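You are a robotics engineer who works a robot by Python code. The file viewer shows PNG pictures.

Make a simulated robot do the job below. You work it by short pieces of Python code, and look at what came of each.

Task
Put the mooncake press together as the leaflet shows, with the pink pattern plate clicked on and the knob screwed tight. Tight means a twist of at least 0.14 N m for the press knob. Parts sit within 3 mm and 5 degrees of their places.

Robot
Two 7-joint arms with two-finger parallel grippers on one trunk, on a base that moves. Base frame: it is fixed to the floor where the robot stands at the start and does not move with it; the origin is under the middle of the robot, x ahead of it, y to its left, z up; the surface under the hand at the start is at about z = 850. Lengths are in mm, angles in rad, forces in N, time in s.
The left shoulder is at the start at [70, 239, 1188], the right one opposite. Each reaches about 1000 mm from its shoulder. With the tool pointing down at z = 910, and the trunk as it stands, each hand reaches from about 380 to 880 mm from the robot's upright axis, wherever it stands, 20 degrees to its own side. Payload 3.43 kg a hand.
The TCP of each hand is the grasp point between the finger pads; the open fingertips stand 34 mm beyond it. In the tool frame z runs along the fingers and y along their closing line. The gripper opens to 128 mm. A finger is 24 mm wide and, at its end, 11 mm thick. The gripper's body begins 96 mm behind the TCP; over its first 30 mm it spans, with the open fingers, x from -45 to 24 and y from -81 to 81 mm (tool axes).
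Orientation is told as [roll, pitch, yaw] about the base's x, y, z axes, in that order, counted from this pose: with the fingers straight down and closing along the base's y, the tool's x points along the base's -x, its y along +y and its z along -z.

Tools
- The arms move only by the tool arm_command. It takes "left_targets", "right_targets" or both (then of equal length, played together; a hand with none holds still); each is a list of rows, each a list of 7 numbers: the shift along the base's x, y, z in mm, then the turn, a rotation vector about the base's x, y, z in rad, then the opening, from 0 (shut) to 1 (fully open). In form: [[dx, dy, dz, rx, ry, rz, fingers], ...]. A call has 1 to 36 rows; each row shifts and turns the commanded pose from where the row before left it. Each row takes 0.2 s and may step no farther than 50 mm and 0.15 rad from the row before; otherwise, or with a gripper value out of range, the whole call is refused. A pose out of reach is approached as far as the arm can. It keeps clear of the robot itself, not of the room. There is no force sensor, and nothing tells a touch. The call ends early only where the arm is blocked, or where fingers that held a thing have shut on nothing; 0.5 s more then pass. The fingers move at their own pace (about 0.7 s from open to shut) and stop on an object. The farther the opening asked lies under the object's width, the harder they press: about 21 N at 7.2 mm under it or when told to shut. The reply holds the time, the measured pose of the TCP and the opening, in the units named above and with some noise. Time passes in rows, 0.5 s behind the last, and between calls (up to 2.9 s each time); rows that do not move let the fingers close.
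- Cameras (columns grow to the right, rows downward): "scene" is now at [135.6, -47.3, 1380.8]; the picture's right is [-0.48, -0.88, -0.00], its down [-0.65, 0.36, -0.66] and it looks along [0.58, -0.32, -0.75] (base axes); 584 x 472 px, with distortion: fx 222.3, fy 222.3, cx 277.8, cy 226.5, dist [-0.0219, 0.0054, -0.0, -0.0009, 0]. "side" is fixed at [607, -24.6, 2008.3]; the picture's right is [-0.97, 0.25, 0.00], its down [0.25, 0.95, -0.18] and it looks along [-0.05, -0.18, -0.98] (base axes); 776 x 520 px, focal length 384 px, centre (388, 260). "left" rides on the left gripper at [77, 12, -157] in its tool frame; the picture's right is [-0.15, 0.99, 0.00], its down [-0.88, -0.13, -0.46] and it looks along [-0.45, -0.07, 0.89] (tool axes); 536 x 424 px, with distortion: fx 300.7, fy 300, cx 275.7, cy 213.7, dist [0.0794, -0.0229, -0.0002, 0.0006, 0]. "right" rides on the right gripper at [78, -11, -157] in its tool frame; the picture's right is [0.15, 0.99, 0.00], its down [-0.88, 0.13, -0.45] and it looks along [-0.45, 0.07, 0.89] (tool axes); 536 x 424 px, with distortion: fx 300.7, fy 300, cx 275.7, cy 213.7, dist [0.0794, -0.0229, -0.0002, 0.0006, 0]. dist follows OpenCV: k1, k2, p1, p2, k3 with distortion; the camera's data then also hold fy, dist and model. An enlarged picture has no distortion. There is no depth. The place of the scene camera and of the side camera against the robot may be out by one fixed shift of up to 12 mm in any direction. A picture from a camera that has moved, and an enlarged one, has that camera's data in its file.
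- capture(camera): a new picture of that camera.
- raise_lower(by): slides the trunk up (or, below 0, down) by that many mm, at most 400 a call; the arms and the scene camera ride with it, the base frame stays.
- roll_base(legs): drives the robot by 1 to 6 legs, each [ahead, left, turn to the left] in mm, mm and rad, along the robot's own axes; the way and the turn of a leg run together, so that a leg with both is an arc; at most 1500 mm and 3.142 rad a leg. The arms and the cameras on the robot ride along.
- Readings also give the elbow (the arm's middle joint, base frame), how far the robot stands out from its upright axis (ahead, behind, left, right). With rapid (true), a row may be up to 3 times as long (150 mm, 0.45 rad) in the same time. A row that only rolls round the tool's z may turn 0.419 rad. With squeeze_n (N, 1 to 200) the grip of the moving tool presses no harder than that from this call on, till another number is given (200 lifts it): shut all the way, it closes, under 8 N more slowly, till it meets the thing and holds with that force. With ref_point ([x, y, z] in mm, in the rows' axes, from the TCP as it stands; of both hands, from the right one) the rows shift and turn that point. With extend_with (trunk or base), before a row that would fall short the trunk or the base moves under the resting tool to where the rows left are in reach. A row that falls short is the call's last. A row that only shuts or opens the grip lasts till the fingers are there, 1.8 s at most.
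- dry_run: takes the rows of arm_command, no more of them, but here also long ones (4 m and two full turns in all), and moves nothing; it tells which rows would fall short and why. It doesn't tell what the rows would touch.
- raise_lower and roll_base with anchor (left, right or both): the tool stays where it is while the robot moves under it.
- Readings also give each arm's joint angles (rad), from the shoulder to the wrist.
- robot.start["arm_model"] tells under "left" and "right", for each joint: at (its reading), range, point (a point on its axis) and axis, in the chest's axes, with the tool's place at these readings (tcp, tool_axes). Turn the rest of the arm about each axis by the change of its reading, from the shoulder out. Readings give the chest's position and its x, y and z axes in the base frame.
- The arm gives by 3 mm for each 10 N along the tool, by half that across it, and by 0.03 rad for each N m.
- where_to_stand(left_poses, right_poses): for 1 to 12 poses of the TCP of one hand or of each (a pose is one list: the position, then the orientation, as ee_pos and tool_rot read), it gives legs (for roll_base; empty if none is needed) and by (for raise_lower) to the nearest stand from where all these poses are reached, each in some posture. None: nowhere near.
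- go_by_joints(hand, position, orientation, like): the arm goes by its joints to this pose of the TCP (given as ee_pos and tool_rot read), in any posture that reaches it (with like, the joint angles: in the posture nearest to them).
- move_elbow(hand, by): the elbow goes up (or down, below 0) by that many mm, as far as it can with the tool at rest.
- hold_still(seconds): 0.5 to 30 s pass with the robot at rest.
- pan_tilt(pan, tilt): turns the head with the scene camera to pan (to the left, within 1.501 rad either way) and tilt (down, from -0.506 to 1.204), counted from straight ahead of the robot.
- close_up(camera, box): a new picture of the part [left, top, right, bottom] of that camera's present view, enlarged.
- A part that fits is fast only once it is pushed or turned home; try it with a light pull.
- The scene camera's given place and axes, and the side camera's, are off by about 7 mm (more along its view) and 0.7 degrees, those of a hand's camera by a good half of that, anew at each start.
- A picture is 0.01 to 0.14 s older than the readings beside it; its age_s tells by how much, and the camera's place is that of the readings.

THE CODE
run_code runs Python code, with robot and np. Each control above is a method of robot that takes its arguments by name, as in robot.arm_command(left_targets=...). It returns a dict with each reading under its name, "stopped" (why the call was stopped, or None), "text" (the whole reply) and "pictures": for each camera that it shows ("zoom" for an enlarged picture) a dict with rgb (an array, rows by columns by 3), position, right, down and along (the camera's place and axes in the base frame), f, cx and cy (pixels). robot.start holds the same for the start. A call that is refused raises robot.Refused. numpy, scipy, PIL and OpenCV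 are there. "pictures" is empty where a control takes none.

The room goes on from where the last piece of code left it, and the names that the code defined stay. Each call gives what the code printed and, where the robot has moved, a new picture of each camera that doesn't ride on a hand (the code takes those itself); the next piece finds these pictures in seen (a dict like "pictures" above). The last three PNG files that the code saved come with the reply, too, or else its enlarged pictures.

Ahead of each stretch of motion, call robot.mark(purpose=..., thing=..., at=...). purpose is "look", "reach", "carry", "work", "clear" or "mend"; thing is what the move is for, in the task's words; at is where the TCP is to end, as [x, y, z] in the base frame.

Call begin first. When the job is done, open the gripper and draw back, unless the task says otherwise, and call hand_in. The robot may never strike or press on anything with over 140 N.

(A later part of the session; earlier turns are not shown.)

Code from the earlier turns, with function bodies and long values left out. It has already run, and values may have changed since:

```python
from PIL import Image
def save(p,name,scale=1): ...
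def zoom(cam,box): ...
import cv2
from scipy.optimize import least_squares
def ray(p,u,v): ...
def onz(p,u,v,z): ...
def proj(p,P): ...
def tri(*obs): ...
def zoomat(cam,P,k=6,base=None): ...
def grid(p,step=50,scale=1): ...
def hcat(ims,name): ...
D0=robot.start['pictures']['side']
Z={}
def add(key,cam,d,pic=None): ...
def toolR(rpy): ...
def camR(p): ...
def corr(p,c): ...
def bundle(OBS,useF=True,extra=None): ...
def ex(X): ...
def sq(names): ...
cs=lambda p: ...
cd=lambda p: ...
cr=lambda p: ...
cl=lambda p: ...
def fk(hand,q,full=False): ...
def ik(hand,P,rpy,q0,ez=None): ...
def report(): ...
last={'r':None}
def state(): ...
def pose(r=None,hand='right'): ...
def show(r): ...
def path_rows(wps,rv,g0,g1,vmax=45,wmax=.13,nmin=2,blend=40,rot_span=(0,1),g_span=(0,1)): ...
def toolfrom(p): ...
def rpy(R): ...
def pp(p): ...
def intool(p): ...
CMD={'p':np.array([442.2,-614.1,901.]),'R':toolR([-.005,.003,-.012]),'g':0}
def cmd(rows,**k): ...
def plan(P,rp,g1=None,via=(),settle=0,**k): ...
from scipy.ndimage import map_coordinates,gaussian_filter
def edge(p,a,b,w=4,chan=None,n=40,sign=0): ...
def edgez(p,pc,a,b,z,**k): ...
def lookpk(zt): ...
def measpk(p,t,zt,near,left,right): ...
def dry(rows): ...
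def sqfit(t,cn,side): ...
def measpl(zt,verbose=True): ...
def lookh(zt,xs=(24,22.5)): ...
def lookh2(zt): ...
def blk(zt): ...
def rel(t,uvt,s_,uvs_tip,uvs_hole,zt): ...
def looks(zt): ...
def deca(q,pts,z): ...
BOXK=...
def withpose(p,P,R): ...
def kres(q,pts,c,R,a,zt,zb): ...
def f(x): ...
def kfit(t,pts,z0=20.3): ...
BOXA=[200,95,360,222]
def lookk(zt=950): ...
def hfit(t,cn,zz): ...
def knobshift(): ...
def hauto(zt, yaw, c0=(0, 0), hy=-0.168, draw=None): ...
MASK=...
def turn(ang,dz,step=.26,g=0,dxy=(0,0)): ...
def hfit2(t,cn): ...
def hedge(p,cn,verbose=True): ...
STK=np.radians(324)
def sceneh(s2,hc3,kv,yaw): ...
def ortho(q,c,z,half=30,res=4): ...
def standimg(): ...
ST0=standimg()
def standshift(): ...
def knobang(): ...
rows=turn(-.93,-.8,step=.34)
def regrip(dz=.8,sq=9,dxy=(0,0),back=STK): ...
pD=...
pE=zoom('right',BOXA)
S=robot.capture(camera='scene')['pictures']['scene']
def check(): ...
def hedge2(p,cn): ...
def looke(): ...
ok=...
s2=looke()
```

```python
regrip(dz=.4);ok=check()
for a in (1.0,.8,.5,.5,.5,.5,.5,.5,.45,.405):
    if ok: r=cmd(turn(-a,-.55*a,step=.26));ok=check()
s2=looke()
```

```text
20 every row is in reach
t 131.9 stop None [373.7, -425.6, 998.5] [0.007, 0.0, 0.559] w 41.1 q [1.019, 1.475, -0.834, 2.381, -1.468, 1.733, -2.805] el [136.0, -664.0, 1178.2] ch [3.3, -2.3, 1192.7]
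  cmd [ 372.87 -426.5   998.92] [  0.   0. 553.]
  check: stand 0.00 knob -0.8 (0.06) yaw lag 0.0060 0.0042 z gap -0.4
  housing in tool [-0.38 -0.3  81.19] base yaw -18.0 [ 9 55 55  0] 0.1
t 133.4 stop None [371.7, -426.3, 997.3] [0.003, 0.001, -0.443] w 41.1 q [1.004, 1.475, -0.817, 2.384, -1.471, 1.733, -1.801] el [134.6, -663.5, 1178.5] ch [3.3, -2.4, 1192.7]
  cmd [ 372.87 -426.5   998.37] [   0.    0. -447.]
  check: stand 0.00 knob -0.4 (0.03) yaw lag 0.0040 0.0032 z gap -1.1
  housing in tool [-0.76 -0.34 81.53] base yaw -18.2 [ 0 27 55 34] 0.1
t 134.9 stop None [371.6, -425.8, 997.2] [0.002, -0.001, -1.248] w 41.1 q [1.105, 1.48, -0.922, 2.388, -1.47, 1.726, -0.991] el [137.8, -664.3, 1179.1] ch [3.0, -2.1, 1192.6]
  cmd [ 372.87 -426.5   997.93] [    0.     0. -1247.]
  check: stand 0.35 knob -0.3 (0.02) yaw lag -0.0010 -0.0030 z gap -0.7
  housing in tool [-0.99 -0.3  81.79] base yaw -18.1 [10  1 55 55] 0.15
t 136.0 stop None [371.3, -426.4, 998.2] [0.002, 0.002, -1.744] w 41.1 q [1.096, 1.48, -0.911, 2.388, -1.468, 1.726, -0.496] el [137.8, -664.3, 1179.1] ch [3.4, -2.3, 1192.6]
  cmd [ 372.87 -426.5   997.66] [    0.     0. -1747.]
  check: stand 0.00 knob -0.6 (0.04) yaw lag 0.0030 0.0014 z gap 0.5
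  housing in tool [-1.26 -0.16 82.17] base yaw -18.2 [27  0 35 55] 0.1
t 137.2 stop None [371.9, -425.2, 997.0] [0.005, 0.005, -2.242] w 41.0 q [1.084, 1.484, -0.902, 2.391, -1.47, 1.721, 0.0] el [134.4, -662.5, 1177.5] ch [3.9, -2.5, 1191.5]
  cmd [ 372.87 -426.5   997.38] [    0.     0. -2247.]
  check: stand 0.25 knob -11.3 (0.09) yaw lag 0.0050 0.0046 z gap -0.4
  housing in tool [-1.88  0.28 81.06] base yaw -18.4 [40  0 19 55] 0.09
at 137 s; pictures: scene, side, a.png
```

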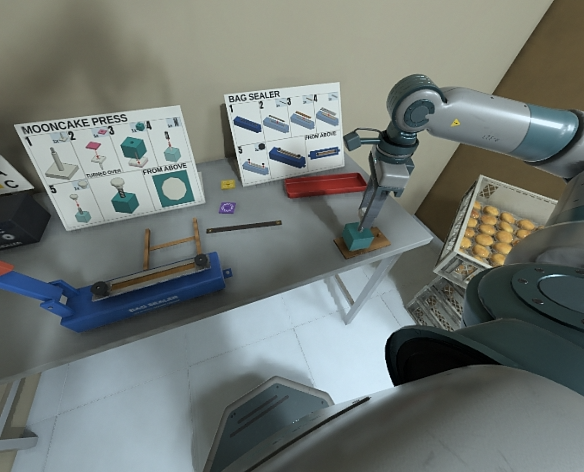

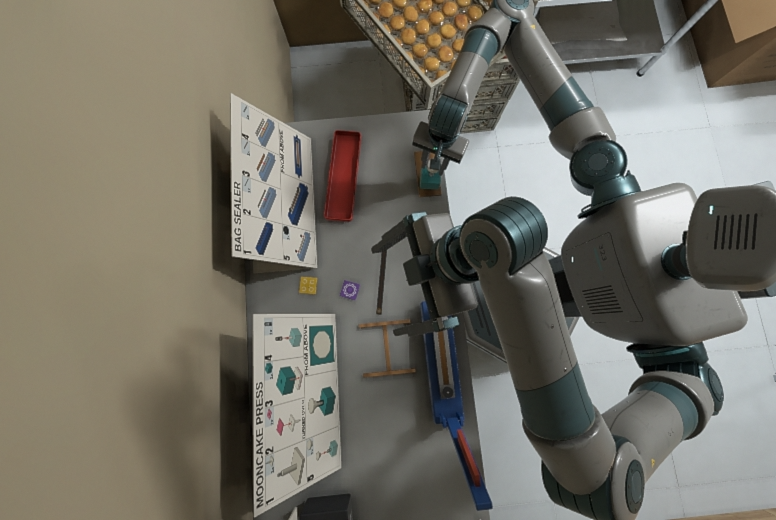

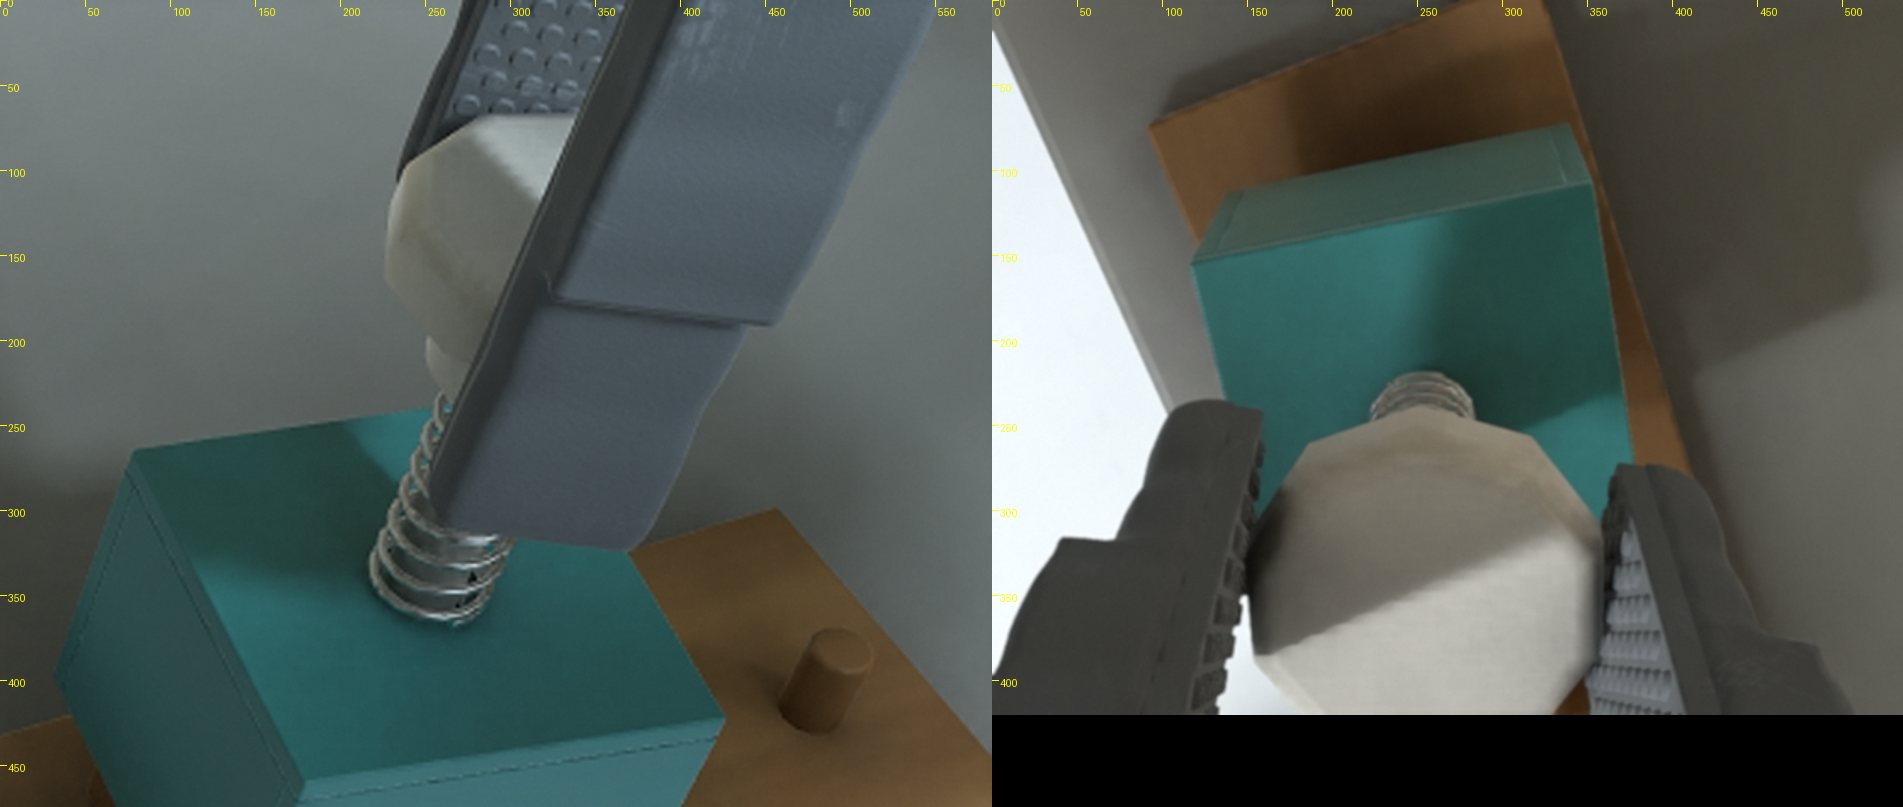

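```python
pT0=zoom('right',BOXA);y0=last['r']['right_tool_rot'][2];k0_=knobang()
r=cmd([[0,0,0,0,0,0,0]]*2+turn(-.3,-.2,step=.08),squeeze_n=14);ok=check()
k1_=knobang();print('hand turned',np.degrees(y0-r['right_tool_rot'][2]),'knob in hand',k0_,k1_)
pT1=zoom('right',BOXA)
s2=looke()
```

```text
t 139.1 stop None [371.7, -425.4, 996.6] [-0.002, 0.003, -2.538] w 40.9 q [1.077, 1.482, -0.897, 2.386, -1.47, 1.723, 0.295] el [136.7, -665.9, 1179.9] ch [3.7, -2.7, 1191.5]
  cmd [ 372.87 -426.5   997.18] [    0.     0. -2547.]
  check: stand 0.00 knob 9.6 (0.09) yaw lag 0.0090 0.0066 z gap -0.6
  housing in tool [-1.05  0.23 79.77] base yaw -18.4 [52  0 10 55] 0.15
hand turned 16.95955073587236 knob in hand (np.float64(-11.2), 0.08) (np.float64(9.6), 0.09)
at 139 s; pictures: scene, side, a.png
```

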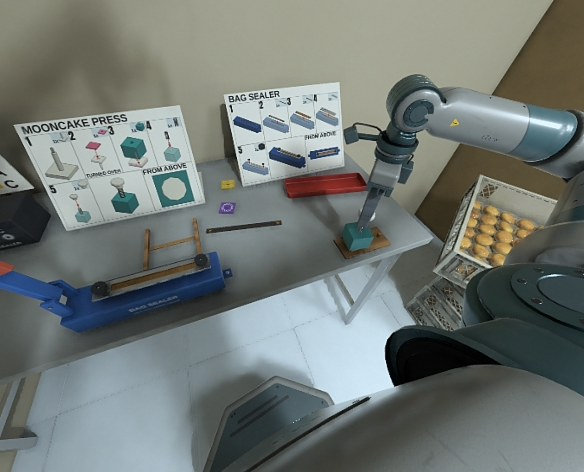

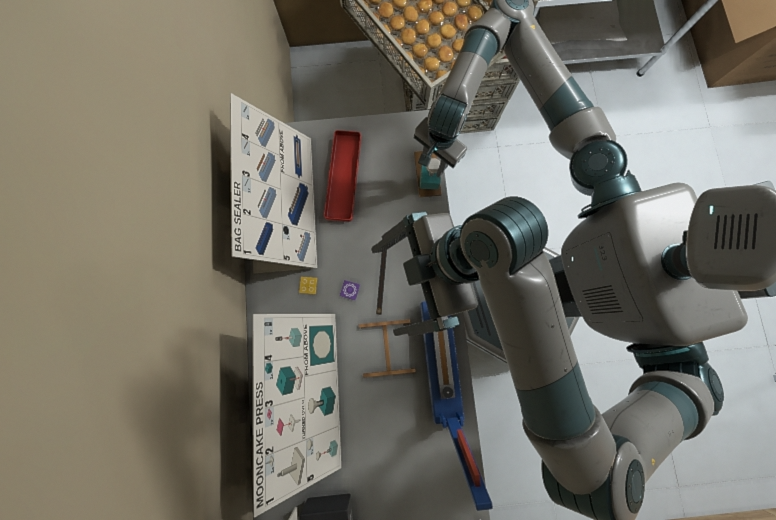

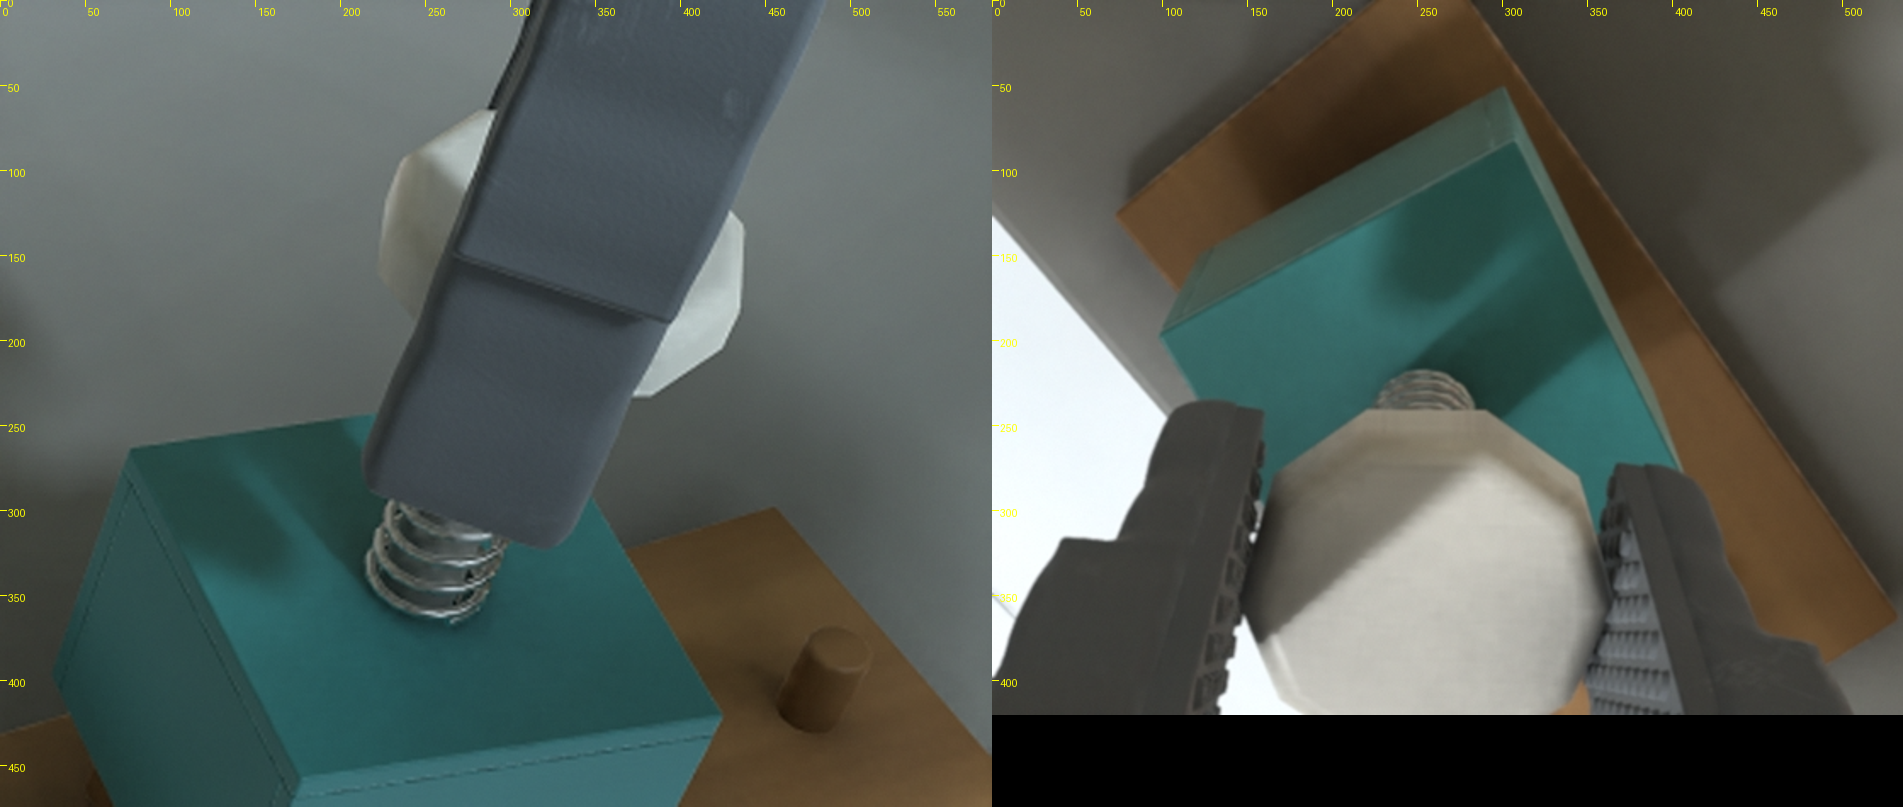

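```python
robot.mark(purpose='clear',thing='press knob',at=[373,-426.5,1120])
r=cmd([[0,0,0,0,0,0,.5]]);pT2=zoom('right',BOXA);print(*pp(pT2))
t=intool(pT1)
for pc in (pT1,pT2): edgez(pc,t,(300,38),(510,335),143.5,chan=(1,0,-1),w=8)
rows=plan([373,-426.5,1120],CMD['R'],g1=1,vmax=35,g_span=(.2,1))
if dry(rows): r=cmd(rows)
S=robot.capture(camera='scene')['pictures']['scene']
sF=zoomat('scene',[372,-427,925],k=8,base=cs(S))
RF=robot.capture(camera='right')['pictures']['right'];hF=zoomat('right',[372,-427,945],k=4,base=cr(RF))
hcat([grid(sF,scale=1.7),grid(hF,scale=1.7)],'a.png')
DF=robot.capture(camera='side')['pictures']['side']
Image.fromarray(np.hstack([D0['rgb'][80:520,220:510],DF['rgb'][80:520,220:510]])).resize((1160,880),Image.LANCZOS).save('b.png')
```

```text
t 139.7 stop None [372.6, -426.0, 996.2] [0.0, -0.005, -2.548] w 63.8 q [1.079, 1.475, -0.897, 2.388, -1.471, 1.733, 0.309] el [138.0, -661.8, 1177.7] ch [3.7, -2.8, 1191.5]
  cmd [ 372.87 -426.5   997.18] [    0.     0. -2547.]
[ 371.54 -426.02  996.82] [    3.7    -4.2 -2547. ]
  px [305.3  34.3] [513.2 332.8] e 0.17 [41.06  7.59] [-39.61  90.93] mid [ 0.72 49.26] ang 44.06
  px [306.5  33.4] [516.5 330.4] e 0.02 [41.34  7.9 ] [-38.62  91.79] mid [ 1.36 49.84] ang 43.63
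6 every row is in reach
t 141.5 stop None [371.0, -425.8, 1120.4] [-0.001, 0.001, -2.548] w 128.2 q [1.506, 1.386, -0.923, 2.283, -1.176, 2.007, 0.387] el [174.4, -654.9, 1204.2] ch [3.9, -2.6, 1191.2]
  cmd [ 373.  -426.5 1120. ] [    0.     0. -2547.]
at 142 s; pictures: scene, side, a.png, b.png
```

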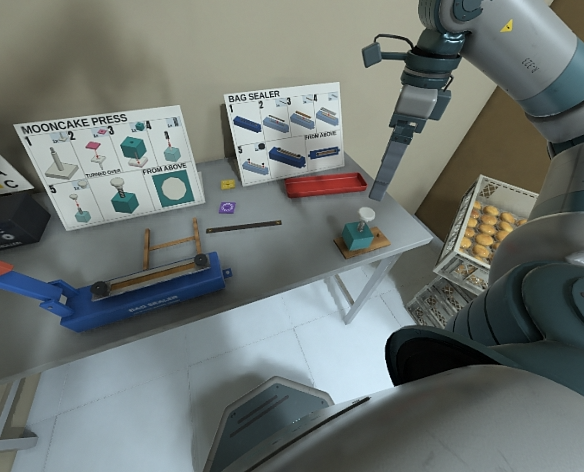

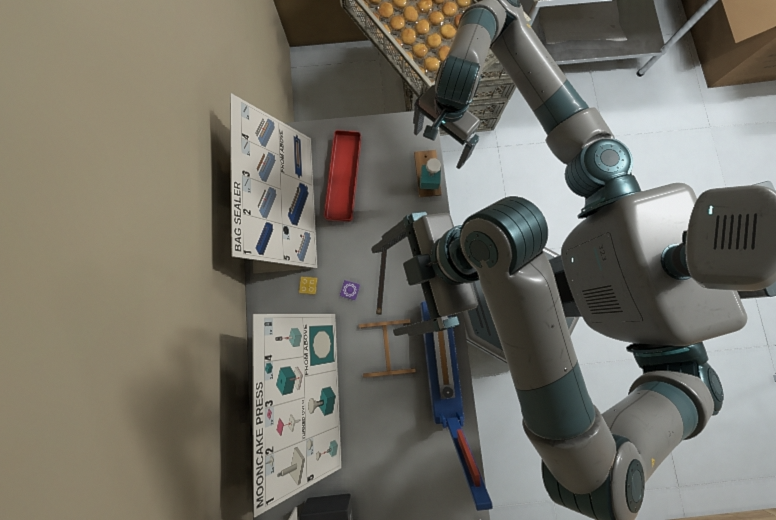

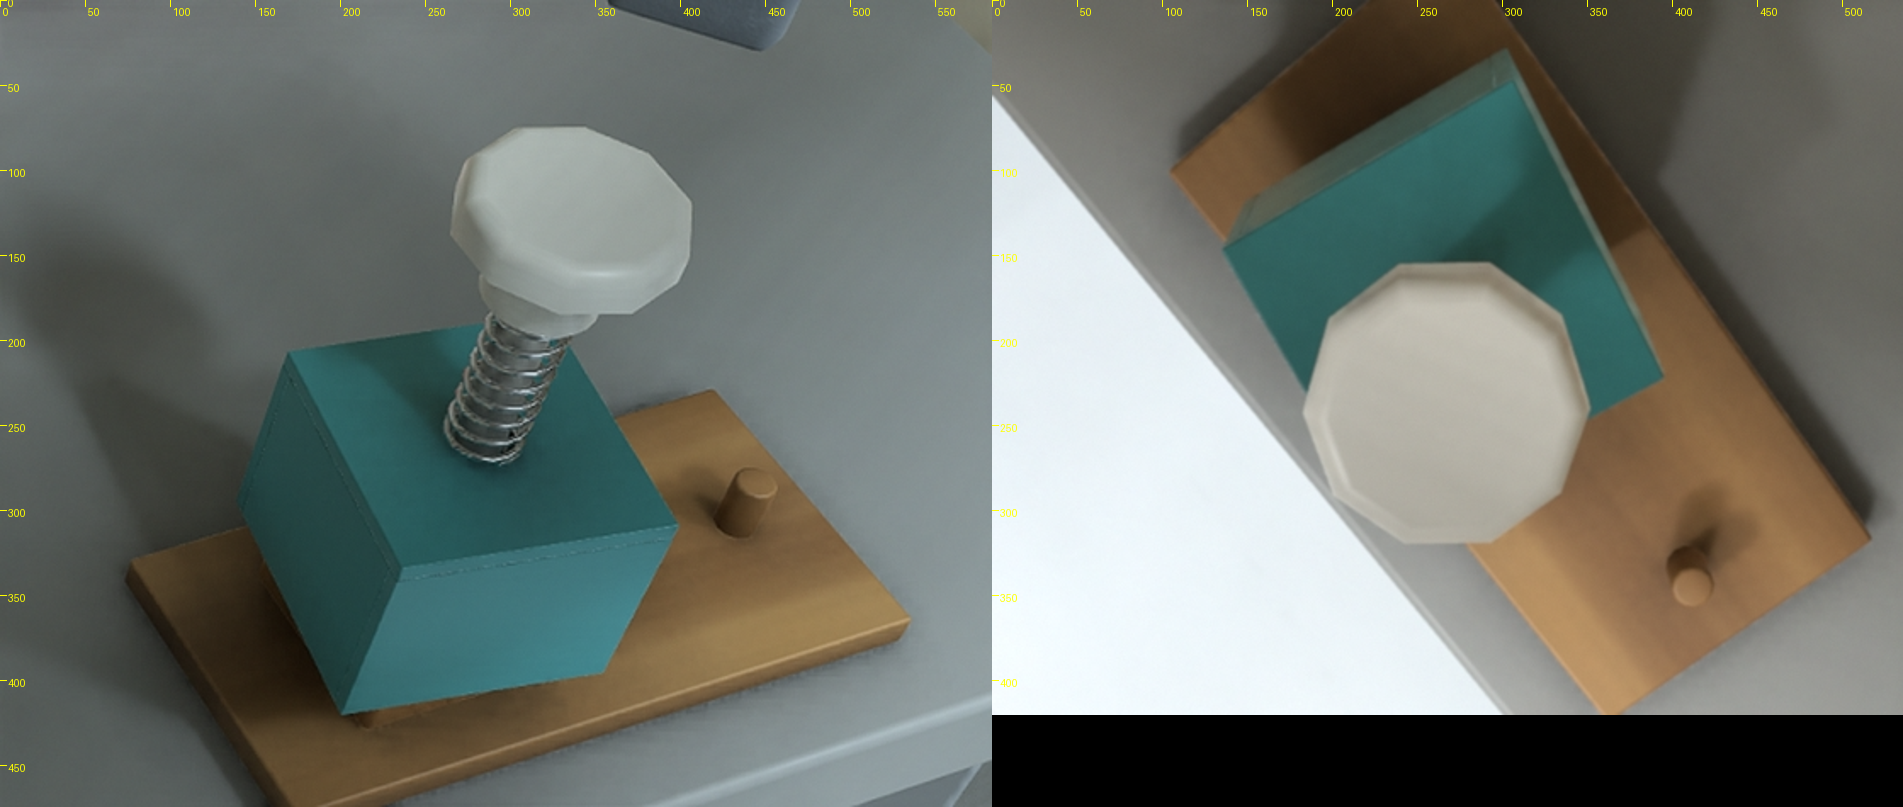

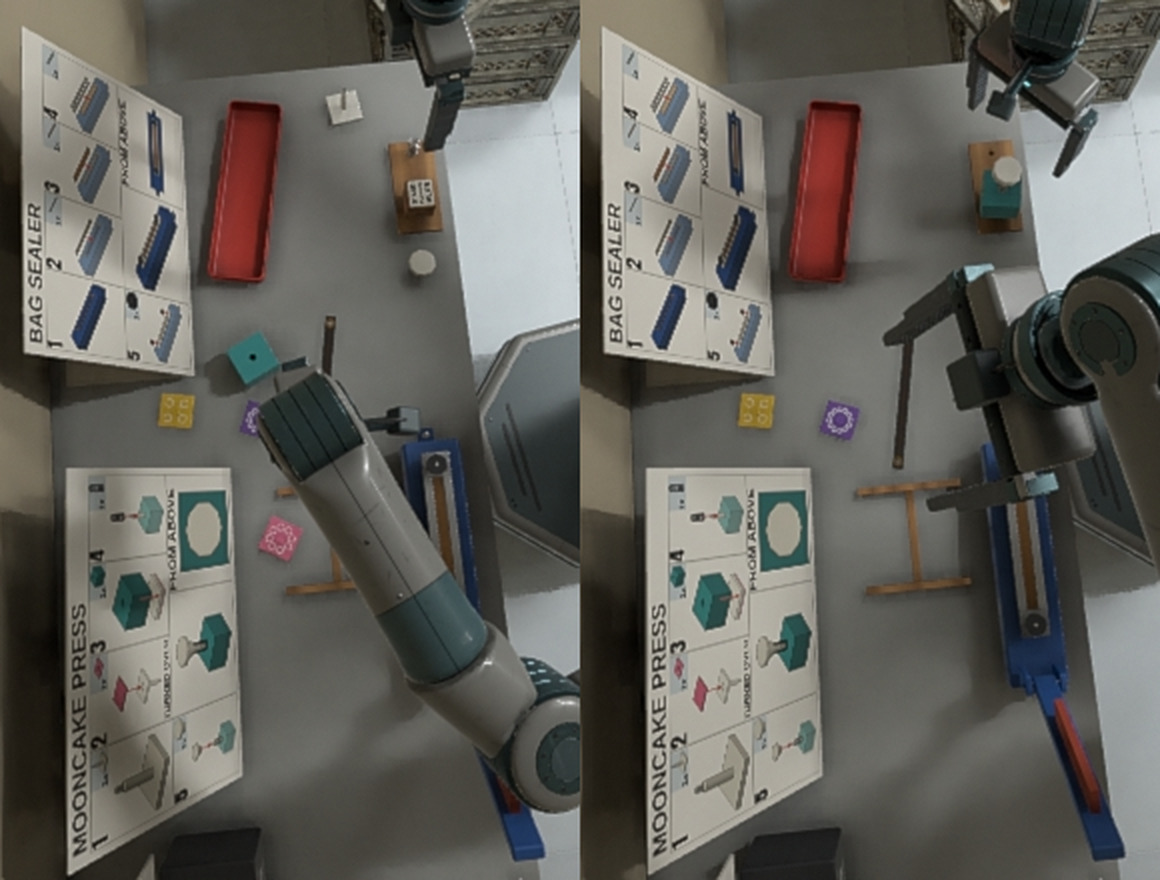

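```python
q=cs(sF);top=[(169,207),(236,334),(398.5,307)];bot=[(139.5,298),(201,421),(354,395.5)]
T=np.array([onz(q,*uv,916) for uv in top]);B=np.array([onz(q,*uv,868.6) for uv in bot]);print('housing top vs bottom',(T-B)[:,:2])
c=(T[0]+T[2])/2;h=cr(hF)
kh=[(239,155),(293,154),(335,185),(352,240),(335,290),(293,319),(243,319.5),(201,291),(183,243),(198,186)]
kq=[(303,75),(344,74.5),(382,90),(407,119),(395,166),(372,184),(332,184),(293,168),(265,137)]
H=np.array([onz(h,*uv,916) for uv in ((135.5,146),(307,48),(395,221))]);ch=(H[0]+H[2])/2
best=min((least_squares(lambda x:np.r_[kres(h,kh,ch[:2]+x[:2],21.05,x[2],x[3],x[3]-7),kres(q,kq,c[:2]+x[:2],21.05,x[2],x[3],x[3]-7)],[0,0,a,980],loss='soft_l1') for a in np.linspace(0,.63,6)),key=lambda s:s.cost)
print('housing',c,ch,'knob off axis',best.x[:2],'prism top over housing',best.x[3]-916,np.abs(best.fun).mean())
print('spring foot',onz(q,285.5,252,916.5)-c)
```

```text
housing top vs bottom [[ 1.54 -1.17]
 [ 0.82 -0.51]
 [ 1.04 -1.  ]]
housing [ 373.09 -427.78  916.  ] [ 371.88 -426.56  916.  ] knob off axis [-0.29 -0.06] prism top over housing 64.67011236308338 0.841974620739223
spring foot [ 0.27 -2.09  0.5 ]
at 142 s; pictures: none, as the robot has not moved
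```

Request:
hand_in()

```text
Handed in.
```

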